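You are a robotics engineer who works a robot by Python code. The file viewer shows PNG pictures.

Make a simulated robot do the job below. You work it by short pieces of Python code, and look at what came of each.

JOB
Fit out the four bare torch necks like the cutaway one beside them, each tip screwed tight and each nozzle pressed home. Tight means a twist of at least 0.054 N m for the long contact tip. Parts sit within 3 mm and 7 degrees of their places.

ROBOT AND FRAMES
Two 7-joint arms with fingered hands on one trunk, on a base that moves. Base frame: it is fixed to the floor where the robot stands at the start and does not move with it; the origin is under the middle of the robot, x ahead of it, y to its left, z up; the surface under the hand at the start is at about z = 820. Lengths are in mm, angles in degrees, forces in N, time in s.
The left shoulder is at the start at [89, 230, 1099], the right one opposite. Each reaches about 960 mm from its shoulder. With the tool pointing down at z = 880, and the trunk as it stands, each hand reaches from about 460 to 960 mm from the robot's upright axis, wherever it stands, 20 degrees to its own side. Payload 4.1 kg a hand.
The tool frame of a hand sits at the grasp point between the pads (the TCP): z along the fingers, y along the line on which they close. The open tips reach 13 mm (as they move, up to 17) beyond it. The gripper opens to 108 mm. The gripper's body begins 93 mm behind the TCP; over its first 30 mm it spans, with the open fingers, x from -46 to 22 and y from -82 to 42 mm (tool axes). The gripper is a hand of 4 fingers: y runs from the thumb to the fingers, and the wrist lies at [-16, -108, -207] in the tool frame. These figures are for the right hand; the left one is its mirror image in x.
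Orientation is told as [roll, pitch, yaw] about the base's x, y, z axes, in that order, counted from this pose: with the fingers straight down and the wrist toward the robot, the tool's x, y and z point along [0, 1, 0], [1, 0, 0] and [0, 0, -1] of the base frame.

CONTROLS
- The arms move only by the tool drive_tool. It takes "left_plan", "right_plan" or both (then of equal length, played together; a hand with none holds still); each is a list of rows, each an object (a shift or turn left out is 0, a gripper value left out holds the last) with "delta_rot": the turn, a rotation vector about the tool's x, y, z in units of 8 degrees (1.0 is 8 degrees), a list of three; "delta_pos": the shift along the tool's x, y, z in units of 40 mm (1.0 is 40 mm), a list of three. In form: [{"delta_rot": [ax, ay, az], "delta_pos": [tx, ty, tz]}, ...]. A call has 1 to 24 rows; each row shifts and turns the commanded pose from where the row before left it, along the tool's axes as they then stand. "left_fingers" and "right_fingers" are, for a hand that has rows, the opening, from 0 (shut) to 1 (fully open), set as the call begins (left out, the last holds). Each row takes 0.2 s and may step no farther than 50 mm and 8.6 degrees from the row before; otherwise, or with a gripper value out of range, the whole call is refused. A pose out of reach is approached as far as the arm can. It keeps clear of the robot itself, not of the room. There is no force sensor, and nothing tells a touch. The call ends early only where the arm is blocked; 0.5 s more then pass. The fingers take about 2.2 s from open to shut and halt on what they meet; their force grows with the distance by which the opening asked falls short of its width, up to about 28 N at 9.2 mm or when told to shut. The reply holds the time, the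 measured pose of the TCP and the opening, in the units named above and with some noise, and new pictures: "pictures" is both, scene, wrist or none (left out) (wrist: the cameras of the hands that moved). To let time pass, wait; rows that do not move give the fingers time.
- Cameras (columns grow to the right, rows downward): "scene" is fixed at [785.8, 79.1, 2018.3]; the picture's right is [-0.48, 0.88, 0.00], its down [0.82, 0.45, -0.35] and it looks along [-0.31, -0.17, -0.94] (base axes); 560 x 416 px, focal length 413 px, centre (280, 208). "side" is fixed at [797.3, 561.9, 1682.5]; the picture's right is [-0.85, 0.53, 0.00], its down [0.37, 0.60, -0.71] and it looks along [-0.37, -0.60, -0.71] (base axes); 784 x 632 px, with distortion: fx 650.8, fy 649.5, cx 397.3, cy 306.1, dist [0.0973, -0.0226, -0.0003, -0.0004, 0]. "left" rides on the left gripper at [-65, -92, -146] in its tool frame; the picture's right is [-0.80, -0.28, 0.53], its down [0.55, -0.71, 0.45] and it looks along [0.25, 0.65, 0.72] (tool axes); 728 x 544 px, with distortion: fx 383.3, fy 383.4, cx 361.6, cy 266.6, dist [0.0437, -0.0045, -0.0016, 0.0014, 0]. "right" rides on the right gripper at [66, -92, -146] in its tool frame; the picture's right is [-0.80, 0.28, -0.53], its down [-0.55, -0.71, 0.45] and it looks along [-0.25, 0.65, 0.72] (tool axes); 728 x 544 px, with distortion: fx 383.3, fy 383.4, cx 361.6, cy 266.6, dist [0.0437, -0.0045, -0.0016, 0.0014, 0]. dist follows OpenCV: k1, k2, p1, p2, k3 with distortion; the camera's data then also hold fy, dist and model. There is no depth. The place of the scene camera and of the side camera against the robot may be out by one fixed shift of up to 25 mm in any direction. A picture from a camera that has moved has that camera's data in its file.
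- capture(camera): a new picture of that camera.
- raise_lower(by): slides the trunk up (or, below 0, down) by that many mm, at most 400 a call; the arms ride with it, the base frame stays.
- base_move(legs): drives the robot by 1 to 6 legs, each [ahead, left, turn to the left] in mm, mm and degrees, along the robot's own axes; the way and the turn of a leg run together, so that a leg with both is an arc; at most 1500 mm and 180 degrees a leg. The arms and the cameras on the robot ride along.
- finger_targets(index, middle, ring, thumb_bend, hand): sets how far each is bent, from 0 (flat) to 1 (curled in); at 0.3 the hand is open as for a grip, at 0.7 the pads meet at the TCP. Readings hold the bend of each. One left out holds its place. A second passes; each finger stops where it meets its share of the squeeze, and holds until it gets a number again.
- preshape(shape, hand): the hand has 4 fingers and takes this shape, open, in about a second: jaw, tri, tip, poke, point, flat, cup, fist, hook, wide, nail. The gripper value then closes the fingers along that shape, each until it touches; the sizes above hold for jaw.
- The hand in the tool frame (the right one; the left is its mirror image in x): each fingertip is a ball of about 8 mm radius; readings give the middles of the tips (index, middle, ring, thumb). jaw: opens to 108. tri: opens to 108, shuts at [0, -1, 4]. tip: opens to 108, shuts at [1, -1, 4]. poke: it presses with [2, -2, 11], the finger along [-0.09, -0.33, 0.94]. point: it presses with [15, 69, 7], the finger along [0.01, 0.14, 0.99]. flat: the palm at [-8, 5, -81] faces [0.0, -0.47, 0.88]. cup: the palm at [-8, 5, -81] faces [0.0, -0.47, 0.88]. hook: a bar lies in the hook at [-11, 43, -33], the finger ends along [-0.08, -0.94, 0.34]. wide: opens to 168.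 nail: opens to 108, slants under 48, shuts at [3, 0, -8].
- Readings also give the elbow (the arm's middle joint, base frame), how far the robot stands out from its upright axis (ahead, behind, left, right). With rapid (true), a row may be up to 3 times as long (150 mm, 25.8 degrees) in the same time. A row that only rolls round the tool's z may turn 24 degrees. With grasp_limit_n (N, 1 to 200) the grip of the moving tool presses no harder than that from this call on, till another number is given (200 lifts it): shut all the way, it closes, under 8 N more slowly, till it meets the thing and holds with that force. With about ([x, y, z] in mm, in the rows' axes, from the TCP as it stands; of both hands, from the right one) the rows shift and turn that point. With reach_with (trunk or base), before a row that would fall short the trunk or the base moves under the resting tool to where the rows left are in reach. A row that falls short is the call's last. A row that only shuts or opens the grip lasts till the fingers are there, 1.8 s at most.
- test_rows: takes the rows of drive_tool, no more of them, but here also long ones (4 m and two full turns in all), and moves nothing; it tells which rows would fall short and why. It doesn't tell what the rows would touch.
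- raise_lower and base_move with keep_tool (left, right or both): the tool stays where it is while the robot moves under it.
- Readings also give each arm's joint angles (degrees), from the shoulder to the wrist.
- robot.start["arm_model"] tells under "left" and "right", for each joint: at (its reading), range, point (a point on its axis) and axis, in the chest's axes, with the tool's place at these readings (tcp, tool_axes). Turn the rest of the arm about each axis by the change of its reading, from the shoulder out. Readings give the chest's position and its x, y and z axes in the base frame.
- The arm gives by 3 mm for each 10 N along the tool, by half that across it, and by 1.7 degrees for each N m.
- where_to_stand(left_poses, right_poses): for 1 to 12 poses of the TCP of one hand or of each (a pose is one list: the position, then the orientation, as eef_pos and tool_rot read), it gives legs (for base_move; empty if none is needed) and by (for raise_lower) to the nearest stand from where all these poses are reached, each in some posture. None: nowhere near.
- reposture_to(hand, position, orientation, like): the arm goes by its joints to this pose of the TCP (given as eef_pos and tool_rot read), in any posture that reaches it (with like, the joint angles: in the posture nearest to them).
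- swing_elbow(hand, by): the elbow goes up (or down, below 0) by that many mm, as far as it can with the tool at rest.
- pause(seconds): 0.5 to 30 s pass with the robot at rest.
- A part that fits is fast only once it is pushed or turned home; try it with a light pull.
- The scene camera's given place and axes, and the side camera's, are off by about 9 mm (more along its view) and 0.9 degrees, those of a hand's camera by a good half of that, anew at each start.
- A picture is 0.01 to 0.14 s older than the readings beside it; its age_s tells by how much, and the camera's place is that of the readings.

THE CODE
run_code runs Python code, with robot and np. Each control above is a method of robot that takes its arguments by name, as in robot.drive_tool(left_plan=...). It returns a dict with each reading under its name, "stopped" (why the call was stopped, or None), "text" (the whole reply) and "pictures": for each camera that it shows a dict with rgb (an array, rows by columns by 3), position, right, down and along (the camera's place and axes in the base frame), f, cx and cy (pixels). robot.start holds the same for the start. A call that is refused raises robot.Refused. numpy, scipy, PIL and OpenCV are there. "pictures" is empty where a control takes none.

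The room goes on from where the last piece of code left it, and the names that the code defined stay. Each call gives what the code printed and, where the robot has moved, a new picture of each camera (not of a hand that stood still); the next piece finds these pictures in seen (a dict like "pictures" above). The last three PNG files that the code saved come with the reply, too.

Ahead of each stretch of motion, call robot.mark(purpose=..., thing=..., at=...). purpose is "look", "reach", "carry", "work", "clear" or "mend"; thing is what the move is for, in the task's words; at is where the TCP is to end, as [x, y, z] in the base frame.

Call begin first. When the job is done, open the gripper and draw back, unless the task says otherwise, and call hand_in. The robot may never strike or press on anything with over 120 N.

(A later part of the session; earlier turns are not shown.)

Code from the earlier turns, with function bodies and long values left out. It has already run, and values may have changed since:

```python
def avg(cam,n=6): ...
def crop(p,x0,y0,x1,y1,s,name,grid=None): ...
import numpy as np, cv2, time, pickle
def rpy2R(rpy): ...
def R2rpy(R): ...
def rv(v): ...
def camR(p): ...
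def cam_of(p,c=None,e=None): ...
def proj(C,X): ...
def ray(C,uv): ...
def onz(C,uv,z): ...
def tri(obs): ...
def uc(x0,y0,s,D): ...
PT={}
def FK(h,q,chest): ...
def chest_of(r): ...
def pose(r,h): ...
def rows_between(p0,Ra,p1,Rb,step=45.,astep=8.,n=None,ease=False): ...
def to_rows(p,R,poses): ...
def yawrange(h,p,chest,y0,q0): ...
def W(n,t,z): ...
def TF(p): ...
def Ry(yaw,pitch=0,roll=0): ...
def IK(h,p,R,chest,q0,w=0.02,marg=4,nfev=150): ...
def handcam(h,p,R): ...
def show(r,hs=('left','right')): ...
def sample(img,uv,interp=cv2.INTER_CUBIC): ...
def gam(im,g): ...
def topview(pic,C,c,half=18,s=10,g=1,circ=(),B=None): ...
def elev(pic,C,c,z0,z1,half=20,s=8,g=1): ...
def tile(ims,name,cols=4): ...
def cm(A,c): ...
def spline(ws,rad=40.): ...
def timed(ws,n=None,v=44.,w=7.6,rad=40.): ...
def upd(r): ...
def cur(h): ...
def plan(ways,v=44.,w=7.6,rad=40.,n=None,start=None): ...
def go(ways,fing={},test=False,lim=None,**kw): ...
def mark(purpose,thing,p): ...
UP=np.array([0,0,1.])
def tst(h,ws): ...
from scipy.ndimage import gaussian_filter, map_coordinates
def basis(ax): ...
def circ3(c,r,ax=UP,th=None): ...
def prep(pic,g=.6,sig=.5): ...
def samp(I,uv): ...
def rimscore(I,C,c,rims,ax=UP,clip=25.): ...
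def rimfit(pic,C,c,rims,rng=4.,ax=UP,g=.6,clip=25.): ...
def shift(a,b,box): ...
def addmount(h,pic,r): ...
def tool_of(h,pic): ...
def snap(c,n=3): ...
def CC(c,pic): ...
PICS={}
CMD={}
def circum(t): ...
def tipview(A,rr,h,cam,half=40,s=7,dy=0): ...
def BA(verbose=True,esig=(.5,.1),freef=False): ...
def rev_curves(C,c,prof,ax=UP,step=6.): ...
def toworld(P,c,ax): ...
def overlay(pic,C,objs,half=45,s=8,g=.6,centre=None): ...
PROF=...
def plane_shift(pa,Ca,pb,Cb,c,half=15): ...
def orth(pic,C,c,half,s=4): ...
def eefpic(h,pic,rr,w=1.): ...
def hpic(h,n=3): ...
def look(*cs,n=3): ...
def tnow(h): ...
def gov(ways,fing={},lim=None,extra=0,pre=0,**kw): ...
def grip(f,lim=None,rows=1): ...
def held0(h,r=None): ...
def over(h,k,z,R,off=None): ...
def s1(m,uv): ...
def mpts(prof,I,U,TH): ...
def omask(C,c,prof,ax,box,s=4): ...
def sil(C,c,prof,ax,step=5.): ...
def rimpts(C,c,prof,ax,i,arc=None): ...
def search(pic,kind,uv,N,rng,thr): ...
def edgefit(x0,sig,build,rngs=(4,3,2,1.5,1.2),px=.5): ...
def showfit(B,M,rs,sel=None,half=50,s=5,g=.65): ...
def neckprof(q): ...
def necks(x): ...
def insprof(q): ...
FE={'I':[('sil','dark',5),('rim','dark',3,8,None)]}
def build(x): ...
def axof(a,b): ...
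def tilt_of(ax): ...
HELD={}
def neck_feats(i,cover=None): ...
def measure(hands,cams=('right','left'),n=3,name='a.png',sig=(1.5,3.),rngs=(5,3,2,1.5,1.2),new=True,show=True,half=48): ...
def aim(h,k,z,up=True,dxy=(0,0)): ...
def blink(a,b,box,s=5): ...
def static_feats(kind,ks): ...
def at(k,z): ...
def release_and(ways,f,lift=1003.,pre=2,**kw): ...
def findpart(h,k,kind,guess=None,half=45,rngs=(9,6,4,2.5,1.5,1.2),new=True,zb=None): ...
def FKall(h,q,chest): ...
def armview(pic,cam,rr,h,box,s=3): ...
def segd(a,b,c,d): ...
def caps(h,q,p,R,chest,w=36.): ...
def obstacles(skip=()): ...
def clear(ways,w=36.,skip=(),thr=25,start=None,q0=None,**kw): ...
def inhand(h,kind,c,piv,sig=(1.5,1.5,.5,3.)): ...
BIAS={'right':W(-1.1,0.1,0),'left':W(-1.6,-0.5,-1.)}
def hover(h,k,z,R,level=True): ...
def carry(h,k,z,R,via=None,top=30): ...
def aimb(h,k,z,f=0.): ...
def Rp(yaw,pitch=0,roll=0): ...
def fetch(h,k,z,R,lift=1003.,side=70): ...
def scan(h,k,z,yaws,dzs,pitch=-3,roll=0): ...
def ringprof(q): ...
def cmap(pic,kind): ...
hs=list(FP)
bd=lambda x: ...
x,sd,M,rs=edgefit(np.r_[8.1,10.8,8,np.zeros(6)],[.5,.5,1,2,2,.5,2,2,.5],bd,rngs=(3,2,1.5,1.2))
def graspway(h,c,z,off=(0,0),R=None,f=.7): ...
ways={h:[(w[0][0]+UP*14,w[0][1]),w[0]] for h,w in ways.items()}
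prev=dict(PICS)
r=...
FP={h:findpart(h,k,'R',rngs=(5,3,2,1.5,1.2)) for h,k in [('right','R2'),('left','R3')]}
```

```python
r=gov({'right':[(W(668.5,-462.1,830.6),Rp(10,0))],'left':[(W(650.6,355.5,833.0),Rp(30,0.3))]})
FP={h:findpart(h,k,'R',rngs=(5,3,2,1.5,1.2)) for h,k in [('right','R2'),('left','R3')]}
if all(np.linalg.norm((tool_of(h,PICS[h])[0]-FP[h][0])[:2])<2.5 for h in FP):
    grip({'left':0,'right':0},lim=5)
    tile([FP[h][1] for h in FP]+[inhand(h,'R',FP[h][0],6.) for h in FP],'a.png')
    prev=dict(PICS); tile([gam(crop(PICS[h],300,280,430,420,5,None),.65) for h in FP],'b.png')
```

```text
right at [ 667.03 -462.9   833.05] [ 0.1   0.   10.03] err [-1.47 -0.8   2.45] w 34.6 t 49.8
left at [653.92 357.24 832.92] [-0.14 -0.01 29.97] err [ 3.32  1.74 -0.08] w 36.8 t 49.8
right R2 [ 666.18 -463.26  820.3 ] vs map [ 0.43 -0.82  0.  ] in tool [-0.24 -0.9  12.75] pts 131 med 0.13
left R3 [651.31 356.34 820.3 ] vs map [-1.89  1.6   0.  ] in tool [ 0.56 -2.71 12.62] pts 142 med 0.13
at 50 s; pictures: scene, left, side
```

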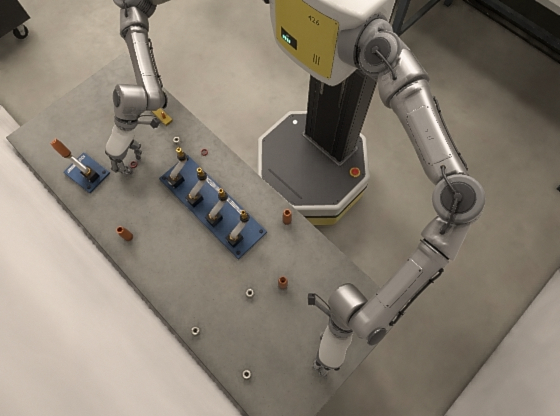

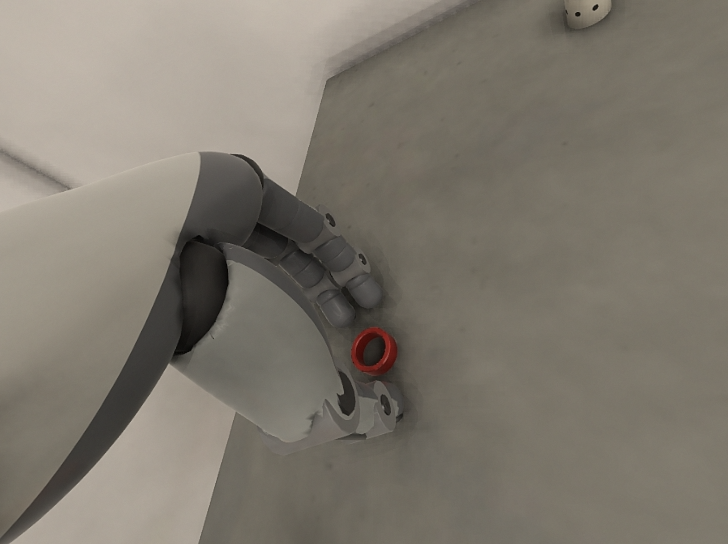

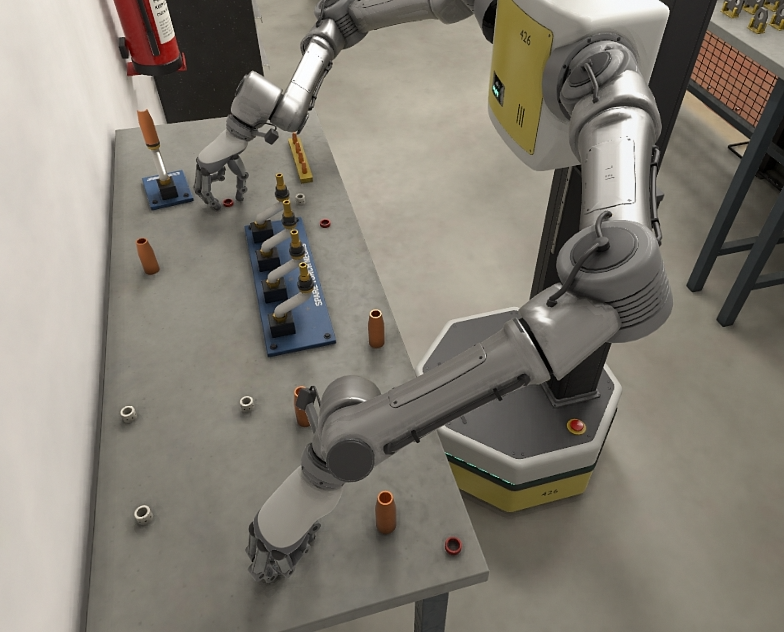

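```python
grip({'left':0,'right':0},lim=5)
tile([FP[h][1] for h in FP]+[inhand(h,'R',FP[h][0],6.) for h in FP],'a.png')
prev=dict(PICS); tile([gam(crop(PICS[h],300,280,430,420,5,None),.65) for h in FP],'b.png')
```

```text
left w 20.0 tips [[-10.1, 19.2, 4.5], [8.9, 16.4, 5.6], [27.5, -7.9, -59.8], [1.2, -19.8, 3.2]] circum (array([-3.21,  0.06]), np.float64(20.342733111143133)) err [3.68 0.76 0.34] t 50.5 None
right w 21.2 tips [[8.9, 16.8, 5.1], [-9.2, 18.4, 4.2], [-27.1, -6.7, -59.8], [-1.6, -24.2, 3.9]] circum (array([-1.91, -2.28]), np.float64(21.925302328750494)) err [-3.75 -0.01  3.71] t 50.5 None
right in hand [-4.61  0.89 13.89] tilt [-1.83 -1.53] shift [ 0.05 -3.01  0.1 ]
left in hand [ 0.32 -1.88 13.68] tilt [0.66 0.39] shift [ 1.16 -1.11 -0.3 ]
at 51 s; pictures: scene, right, left, side, a.png, b.png
```

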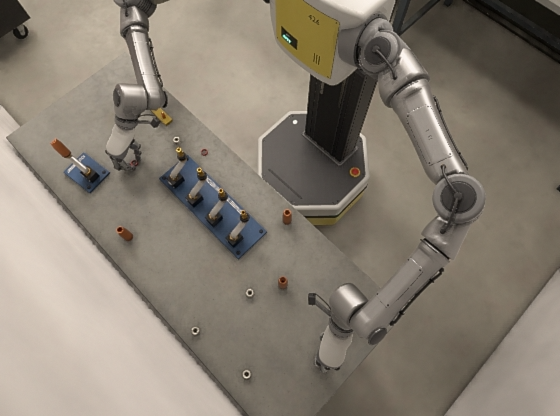

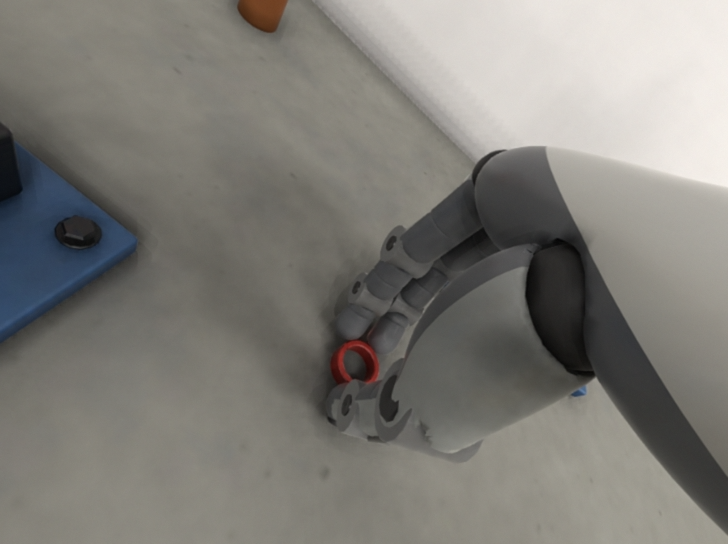

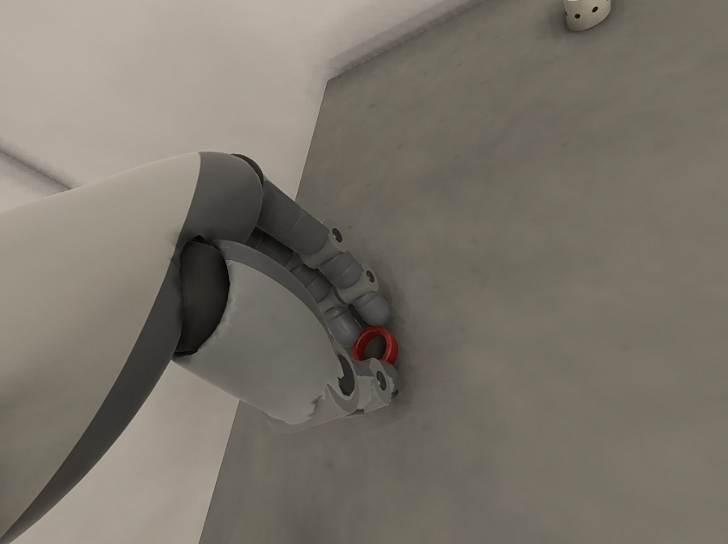

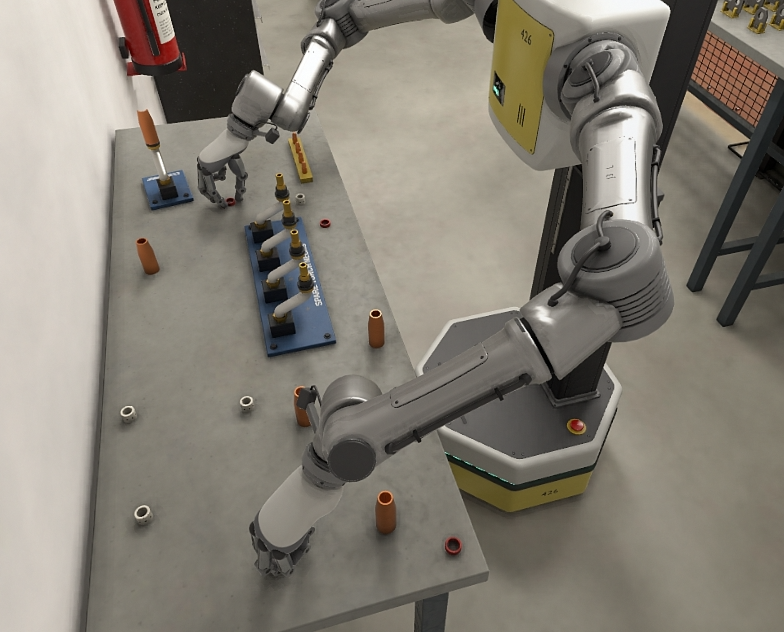

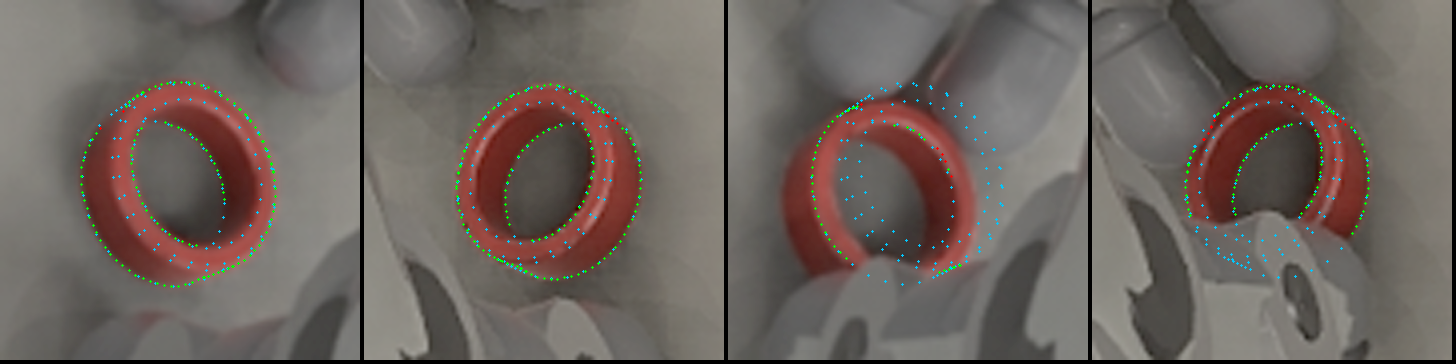

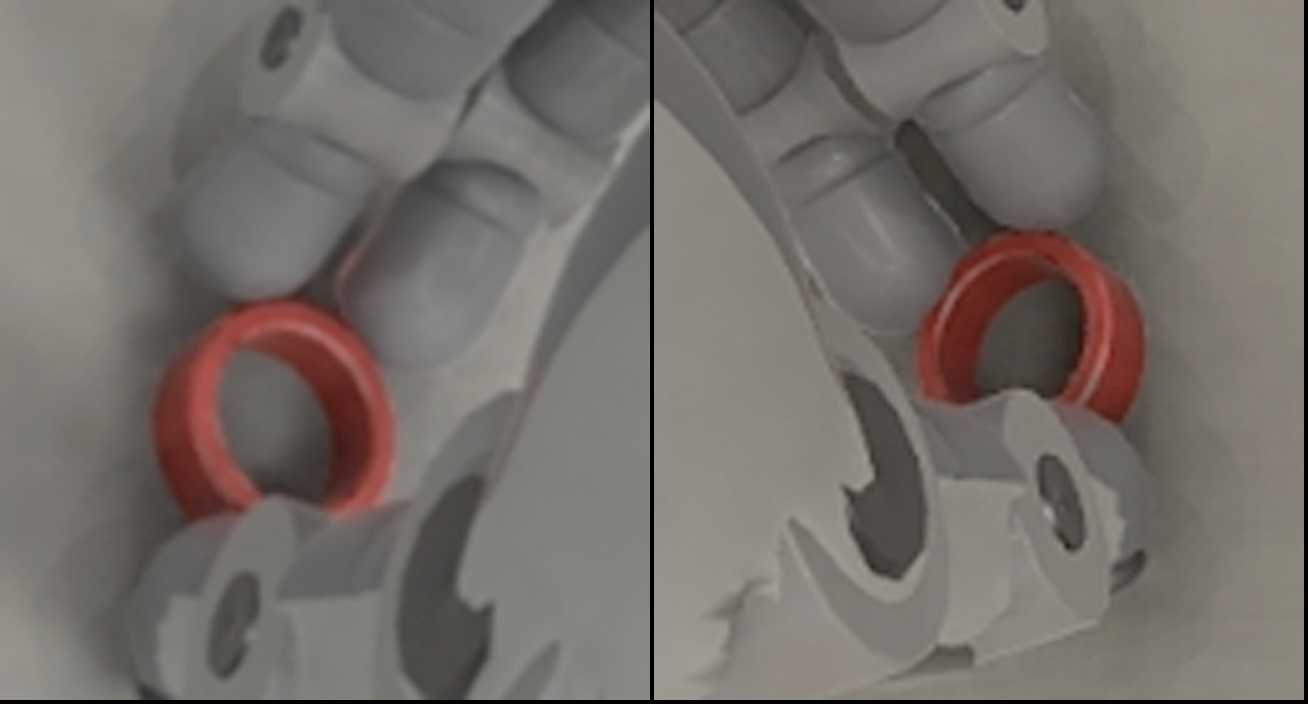

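```python
r=gov({'right':[(CMD['right'][0]+UP*1.5,CMD['right'][1])],'left':[CMD['left']]},extra=2); show(r)
print([circum(r[h+'_fingertips']) for h in FP])
def inhand(h,kind,c,piv,sig=(2,2,.5,3.),rngs=(8,5,3,2,1.5,1.2)):
    look(h); pic=PICS[h]; C=CC(h,pic); p,R=tool_of(h,pic); best=None
    for c in [np.array(c,float), np.r_[(p+R@np.array([0,-1.5,8]))[:2],c[2]]]:
        def bd(y,c=c):
            ax=axof(*y[3:]); return [(pic,C,c+y[:3]+piv*(UP-ax),PROF[kind],ax,FE[kind])]
        y,sd,M,rs=edgefit(np.zeros(5),[sig[0],sig[1],sig[2],sig[3],sig[3]],bd,rngs=rngs); B=bd(y); sc=sum((np.abs(r)<.5).sum() for r in rs)
        if best is None or sc>best[0]: best=(sc,y,B,M,rs)
    sc,y,B,M,rs=best
    HELD[h]=dict(kind=kind,c=R.T@(B[0][2]-p),ax=R.T@B[0][4],piv=piv); print(h,'in hand',HELD[h]['c'],'tilt',y[3:],'inliers',sc)
    return showfit(B,M,rs,half=45,s=4)[0]
tile([inhand(h,'R',FP[h][0],6.) for h in FP],'a.png')
prev=dict(PICS); tile([gam(crop(PICS[h],300,280,430,420,5,None),.65) for h in FP],'b.png')
```

```text
right at [ 665.93 -462.19  834.82] [ 0.11 -0.07  9.97] err [-2.57 -0.09  2.72] w 9.1 t 51.9
left at [654.   356.84 834.49] [-0.24 -0.07 29.8 ] err [3.4  1.34 1.49] w 8.6 t 51.9
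t 51.9 stopped None
left [654.01 357.1  834.5 ] [-0.2  -0.1  29.76] w 8.6 tri q [  55.   80.  -77.   69. -109.   36. -132.] 
   tips [[-9.2, 11.3, 4.6], [8.4, 11.4, 4.8], [26.7, -6.6, -68.1], [1.8, -17.7, 3.5]] bend [0.66, 0.67, 1.0, 0.66]
right [ 666.02 -462.6   834.7 ] [ 0.1  -0.1   9.96] w 9.1 tri q [ 46.  56. -65. 110.  32. -60.  63.] 
   tips [[9.8, 7.9, 5.4], [-9.3, 11.9, 4.8], [-26.9, -7.4, -66.2], [-1.5, -18.9, 4.6]] bend [0.69, 0.66, 0.99, 0.66]
[(array([-2.4 , -2.74]), np.float64(16.185371890782523)), (array([-0.32, -1.92]), np.float64(15.922704649481894))]
right in hand [-2.56 -2.9  14.4 ] tilt [ 0.24 -0.99] inliers 55
left in hand [ 0.62 -2.71 14.35] tilt [ 0.85 -0.27] inliers 62
at 52 s; pictures: scene, right, side, a.png, b.png
```

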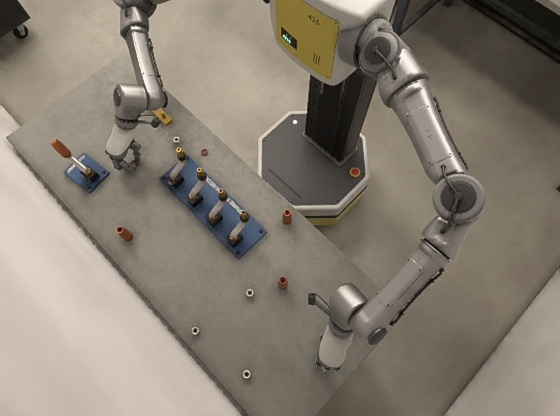

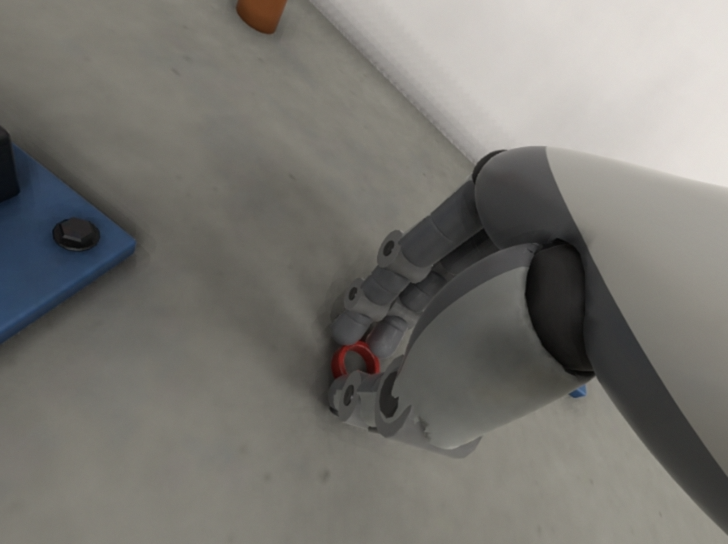

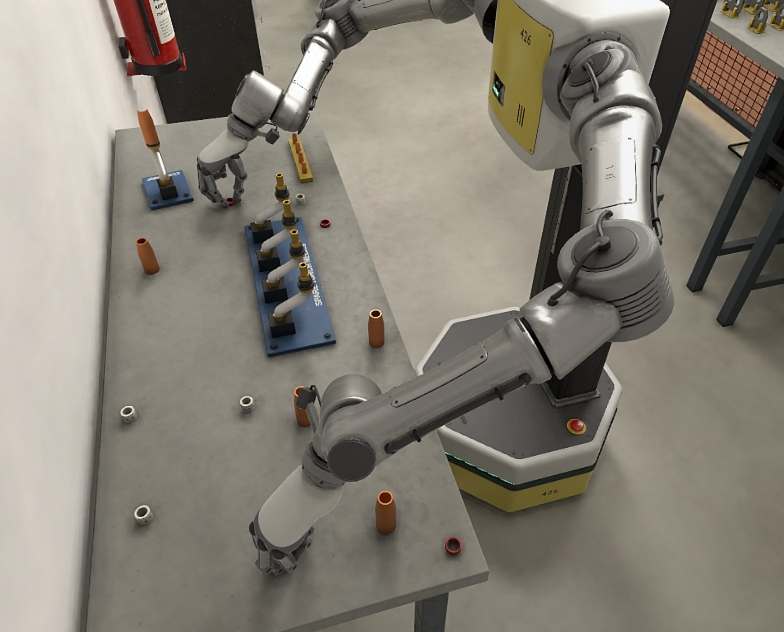

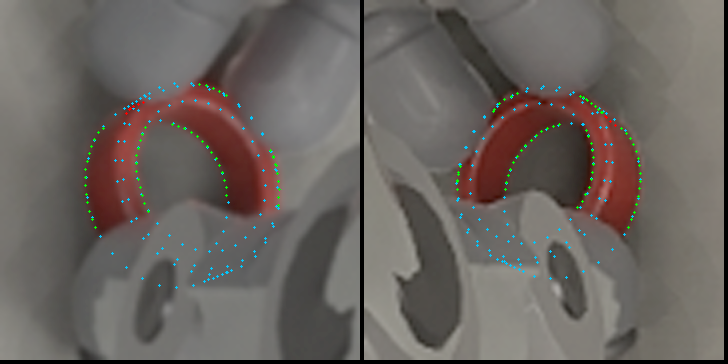

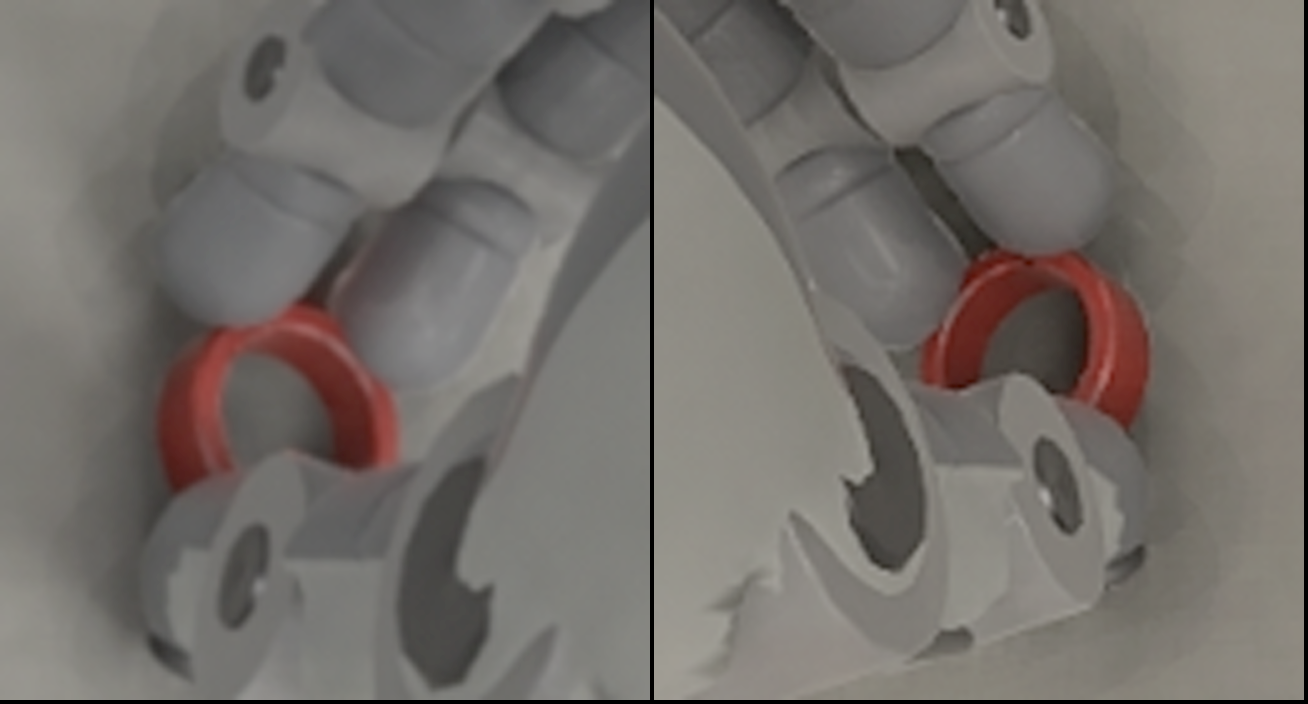

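```python
mark('carry','red rings',PT['N1']-UP*15)
r=gov({h:[(CMD[h][0]+UP*9,CMD[h][1])] for h in FP},v=5,extra=2); show(r)
print([circum(r[h+'_fingertips']) for h in FP])
look('left','right'); tile(blink(prev['right'],PICS['right'],(310,290,410,420),4)+blink(prev['left'],PICS['left'],(320,290,420,420),4),'a.png',3); prev=dict(PICS)
```

```text
right at [ 666.1  -460.83  841.42] [ 0.13 -0.02  9.95] err [-2.4   1.27  0.32] w 5.5 t 53.1
left at [652.81 356.46 842.48] [-0.21 -0.09 29.8 ] err [2.21 0.96 0.48] w 5.2 t 53.1
t 53.1 stopped None
left [652.34 356.4  843.1 ] [-0.2  -0.1  29.76] w 5.2 tri q [  55.   81.  -77.   70. -109.   37. -132.] 
   tips [[-9.1, 7.1, 3.1], [9.4, 6.9, 3.0], [27.5, -5.7, -65.6], [-1.5, -10.4, 2.2]] bend [0.7, 0.7, 0.99, 0.67]
right [ 666.39 -461.03  841.4 ] [0.1  0.   9.96] w 5.5 tri q [ 47.  56. -64. 110.  33. -61.  63.] 
   tips [[8.9, 6.0, 3.9], [-9.3, 8.0, 3.1], [-26.7, -6.7, -66.0], [0.2, -10.8, 2.7]] bend [0.71, 0.7, 0.99, 0.67]
[(array([-0.92,  0.43]), np.float64(11.289356598415033)), (array([0.08, 0.69]), np.float64(11.199480549555929))]
at 53 s; pictures: scene, right, left, side, a.png
```

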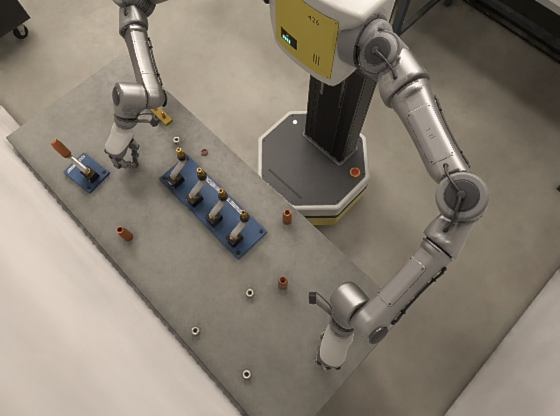

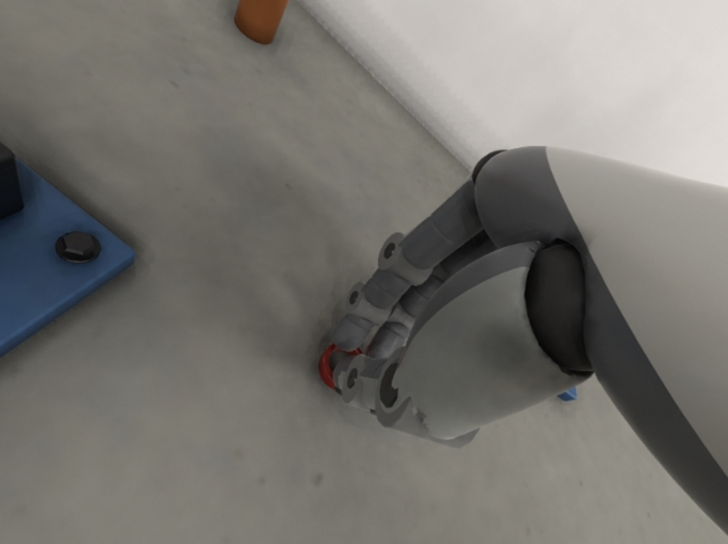

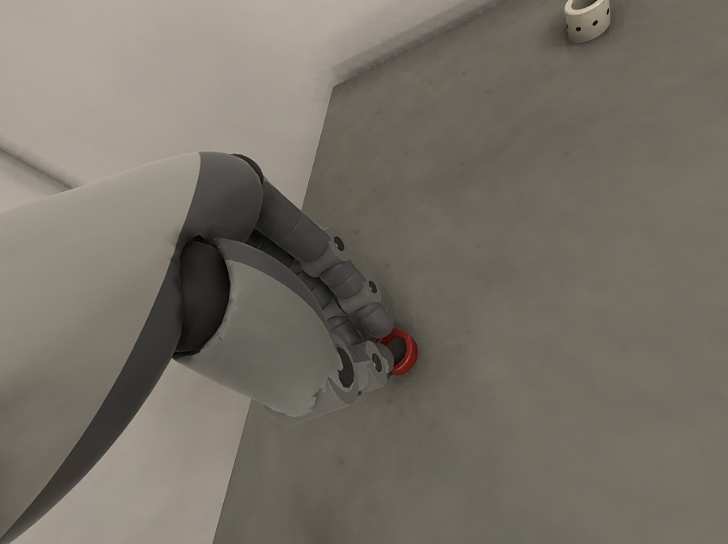

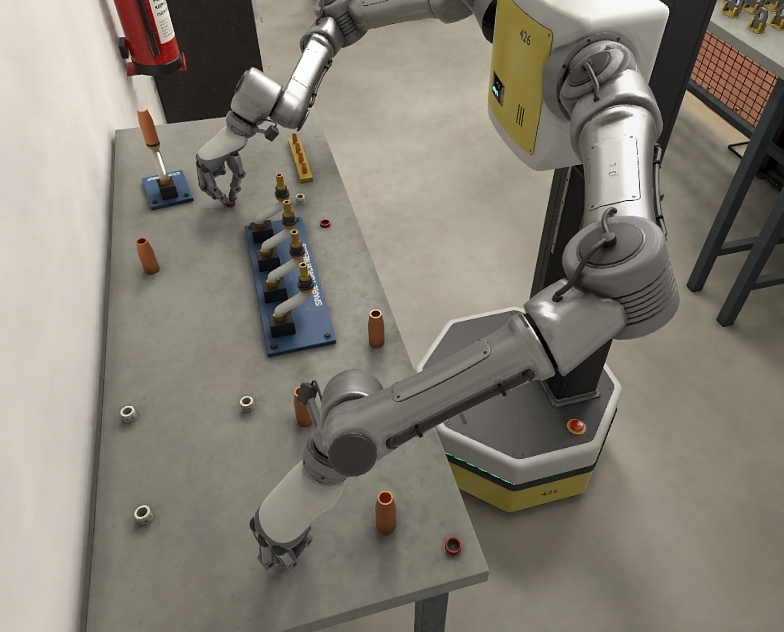

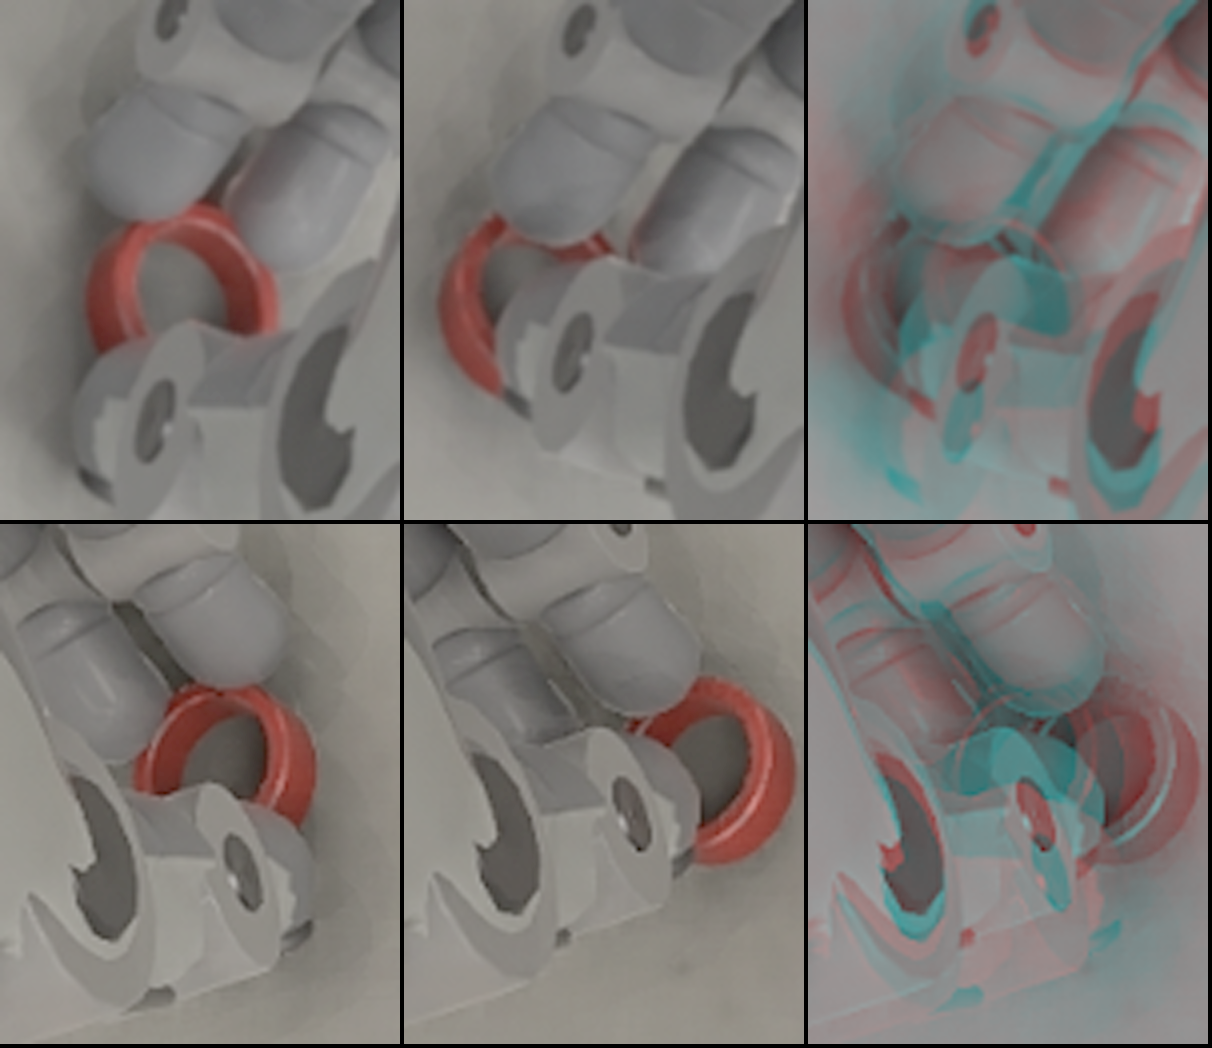

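```python
mark('mend','red rings',CMD['right'][0]+UP*10)
r=gov({h:[(CMD[h][0]+UP*10,CMD[h][1])] for h in FP},fing={'left':.2,'right':.2})
upd(robot.preshape(shape='nail',hand='right')); r=upd(robot.preshape(shape='nail',hand='left')); show(r)
FP={h:findpart(h,k,'R',guess=FP[h][0]) for h,k in [('right','R2'),('left','R3')]}
r=grip({'left':.3,'right':.3}); show(r)
look('left','right','side'); tile([gam(crop(PICS[h],280,230,450,450,4,None),.65) for h in FP],'b.png')
tile([crop(PICS['side'],180,130,270,220,8,None),crop(PICS['side'],230,490,340,600,7,None)],'a.png')
```

```text
right at [ 665.06 -461.16  851.36] [ 0.1  -0.08  9.95] err [-3.44  0.94  0.26] w 16.7 t 53.9
left at [653.19 355.16 853.63] [-0.3  -0.2  29.81] err [ 2.59 -0.34  1.63] w 22.4 t 53.9
t 55.6 stopped None
left [652.52 355.41 852.8 ] [-0.2  -0.1  29.76] w 100.8 nail q [  56.   81.  -77.   71. -109.   38. -132.] 
   tips [[-1.1, 60.5, 2.7], [9.5, -4.4, -48.9], [27.1, -8.6, -60.5], [6.8, -60.2, 2.1]] bend [0.3, 0.92, 0.95, 0.33]
right [ 665.23 -460.96  851.  ] [0.1  0.   9.96] w 103.4 nail q [ 47.  57. -64. 111.  34. -62.  63.] 
   tips [[1.2, 61.1, 3.0], [-9.9, -4.5, -49.3], [-27.5, -7.7, -59.8], [-7.4, -61.4, 1.8]] bend [0.3, 0.93, 0.95, 0.33]
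right R2 [ 664.78 -461.35  820.3 ] vs map [-1.4   1.92  0.  ] in tool [-0.49 -0.56 31.13] pts 59 med 0.53
left R3 [654.11 352.2  820.3 ] vs map [ 2.81 -4.14  0.  ] in tool [-3.15 -0.82 32.82] pts 59 med 0.61
left w 33.3 tips [[-0.9, 22.2, -7.3], [10.5, -4.5, -51.5], [27.3, -7.7, -61.0], [0.6, -26.0, -8.3]] circum (array([-21.97,  -2.58]), np.float64(32.52465359851597)) err [ 2.53 -0.08  1.1 ] t 58.0 None
right w 33.2 tips [[0.8, 22.1, -7.9], [-10.4, -3.7, -51.1], [-27.5, -7.7, -59.8], [-1.2, -25.0, -9.1]] circum (array([21.89, -2.39]), np.float64(32.3208395700568)) err [-3.24  1.28  0.33] t 58.0 None
t 58.0 stopped None
left [652.52 355.41 852.8 ] [-0.2  -0.1  29.76] w 33.3 nail q [  56.   81.  -77.   71. -109.   38. -132.] 
   tips [[-0.9, 22.2, -7.3], [10.5, -4.5, -51.5], [27.3, -7.7, -61.0], [0.6, -26.0, -8.3]] bend [0.67, 0.93, 0.96, 0.3]
right [ 665.23 -460.96  851.  ] [0.1  0.   9.96] w 33.2 nail q [ 47.  57. -64. 111.  34. -62.  63.] 
   tips [[0.8, 22.1, -7.9], [-10.4, -3.7, -51.1], [-27.5, -7.7, -59.8], [-1.2, -25.0, -9.1]] bend [0.68, 0.93, 0.95, 0.3]
at 58 s; pictures: scene, right, left, side, b.png, a.png
```

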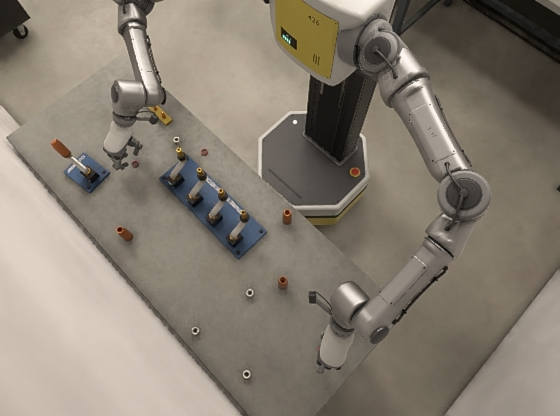

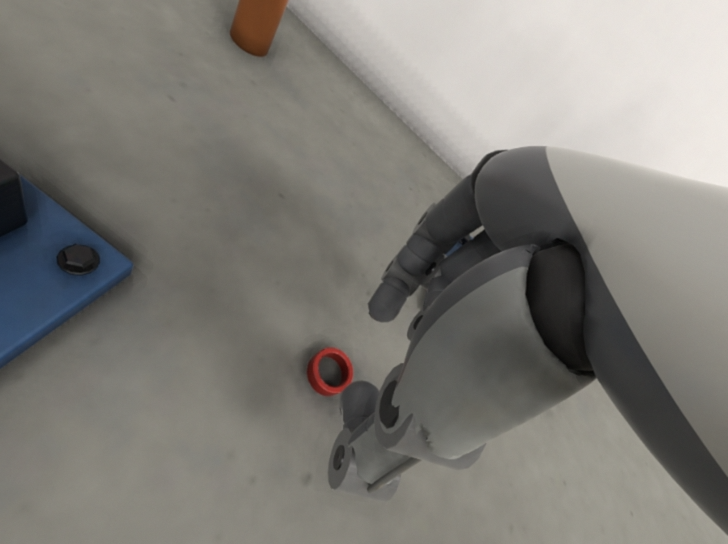

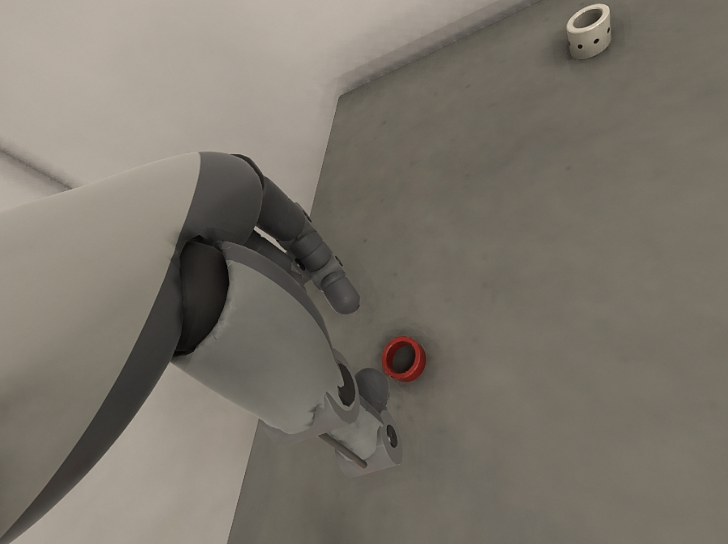

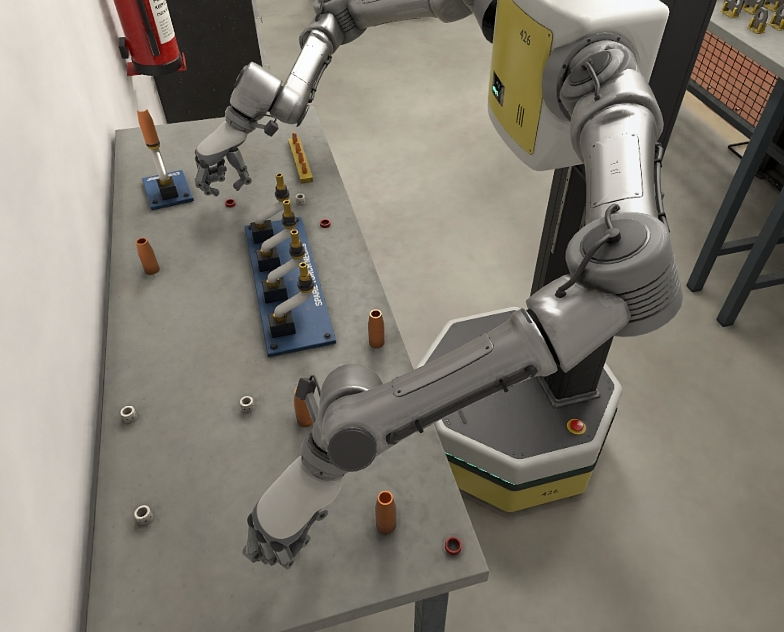

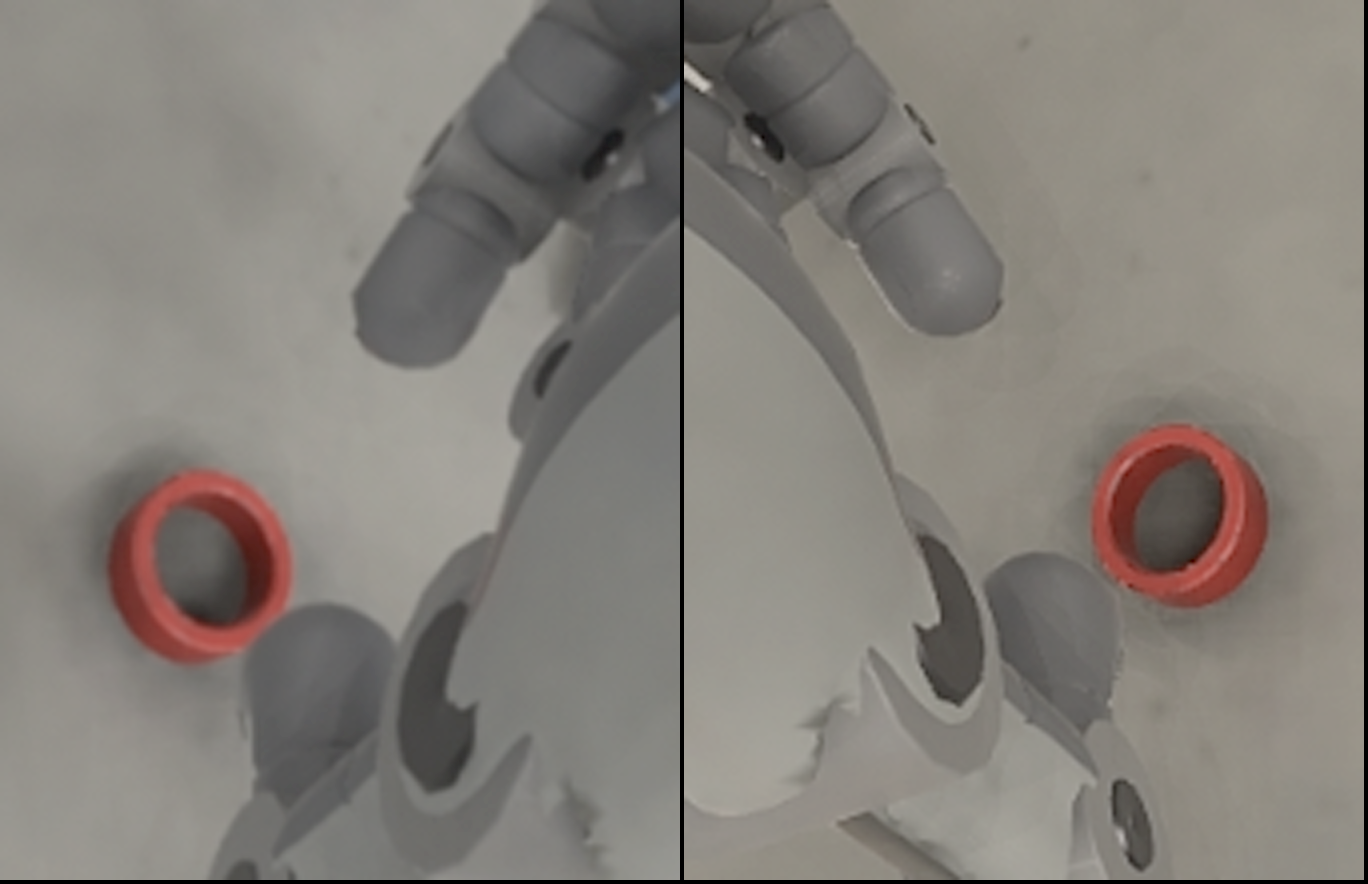

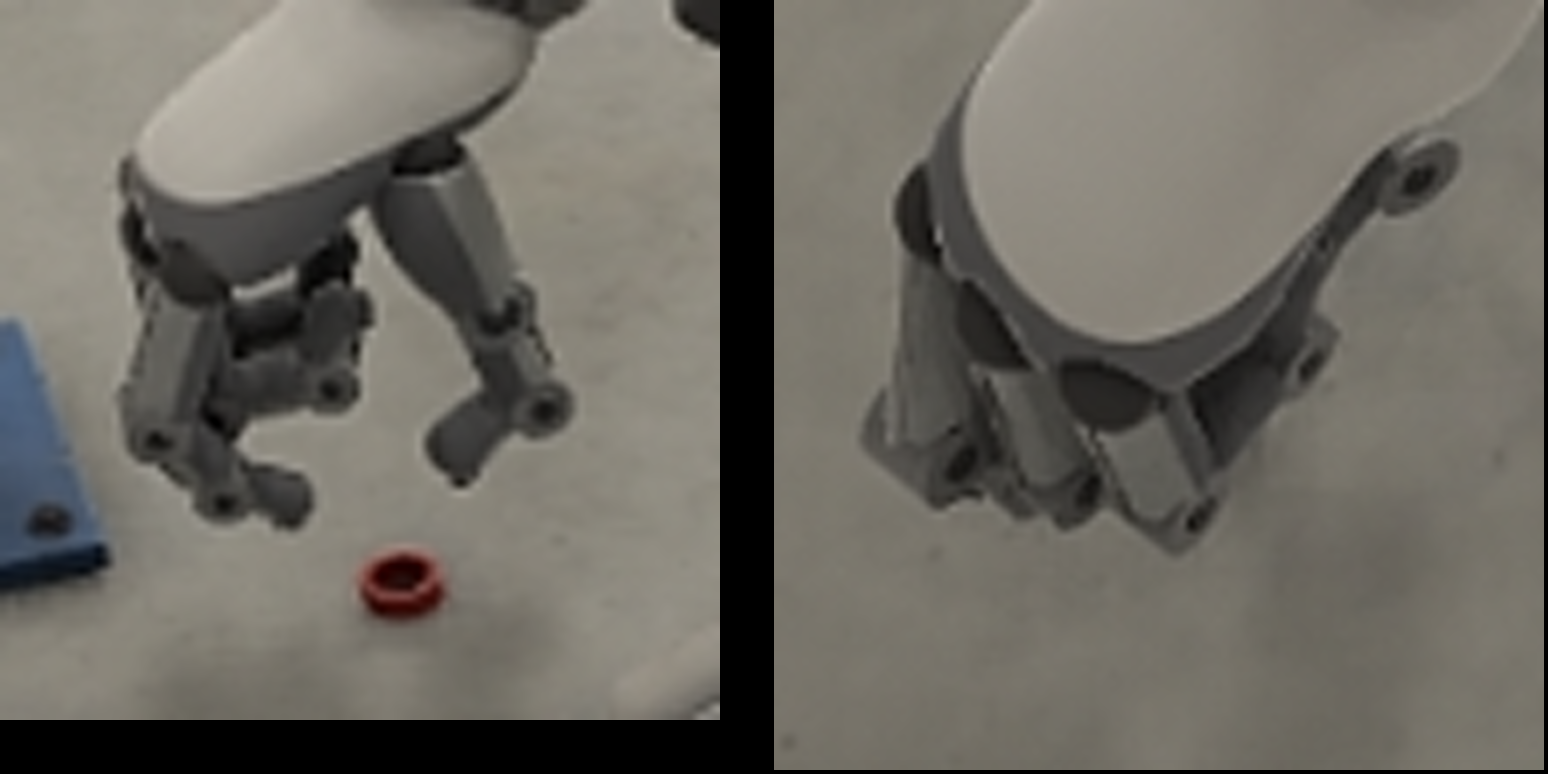

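```python
def redguess(h,c0,kind='red',thr=25,half=45,zc=4):
    pic=PICS[h]; C=CC(h,pic); uv=np.round(proj(C,c0+UP*zc)).astype(int); m=cmap(pic,kind)[uv[1]-half:uv[1]+half,uv[0]-half:uv[0]+half]>thr
    ys,xs=np.nonzero(m); u=np.array([(xs.min()+xs.max())/2,(ys.min()+ys.max())/2])+uv-half
    return onz(C,u,c0[2]+zc)-UP*zc
FP={h:findpart(h,k,'R',guess=redguess(h,FP[h][0]),new=False,rngs=(4,2.5,1.5,1.2)) for h,k in [('right','R2'),('left','R3')]}
EF={'right':W(-2.8,0.6,0.5),'left':W(2.7,0.5,0.6)}
def pinchway(h,c,z,off,R=None):
    R=CMD[h][1] if R is None else R; o=R@np.r_[off,0]
    return (np.r_[c[:2]-o[:2],z]-EF[h],R)
ways={h:pinchway(h,FP[h][0],821.5,(.3 if h=='right' else -.3,-1.7)) for h in FP}
mark('reach','red rings',ways['right'][0])
r=gov({h:[(w[0]+UP*14,w[1]),w] for h,w in ways.items()},v=12,rad=5,extra=1)
prev=dict(PICS)
FP={h:findpart(h,k,'R',guess=FP[h][0],rngs=(5,3,2,1.5,1.2)) for h,k in [('right','R2'),('left','R3')]}
show(r); tile(blink(prev['right'],PICS['right'],(330,280,440,440),4)+blink(prev['left'],PICS['left'],(295,270,405,430),4),'a.png',3)
```

```text
right R2 [ 661.53 -459.36  820.3 ] vs map [0.16 0.14 0.  ] in tool [ 2.03 -3.42 31.14] pts 128 med 0.11
left R3 [652.36 348.93 820.3 ] vs map [-0.22 -0.09  0.  ] in tool [-5.12 -3.96 32.82] pts 134 med 0.08
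right at [ 662.55 -458.32  821.47] [ 0.11 -0.02  9.97] err [-3.51  1.64  0.47] w 33.4 t 59.2
left at [653.69 349.31 822.01] [-0.23 -0.1  29.78] err [ 2.71 -0.24  1.11] w 33.4 t 59.2
right R2 [ 660.81 -460.08  820.3 ] vs map [-0.72 -0.73  0.  ] in tool [-1.44 -2.01  1.17] pts 134 med 0.12
left R3 [651.51 348.83 820.3 ] vs map [-0.85 -0.1   0.  ] in tool [ 0.68 -2.13  1.71] pts 121 med 0.12
t 59.2 stopped None
left [652.8  349.55 822.  ] [-0.2  -0.1  29.76] w 33.4 nail q [  54.   79.  -77.   70. -111.   36. -130.] 
   tips [[-0.4, 23.2, -8.1], [10.5, -4.5, -51.5], [27.2, -7.9, -59.6], [0.1, -24.5, -8.6]] bend [0.66, 0.93, 0.95, 0.3]
right [ 662.67 -459.01  821.3 ] [0.1  0.   9.96] w 33.4 nail q [ 45.  55. -65. 109.  31. -60.  64.] 
   tips [[1.2, 23.8, -8.3], [-10.4, -3.7, -51.1], [-27.5, -7.7, -59.8], [-0.1, -25.2, -8.2]] bend [0.65, 0.93, 0.95, 0.3]
at 59 s; pictures: scene, right, left, side, a.png
```

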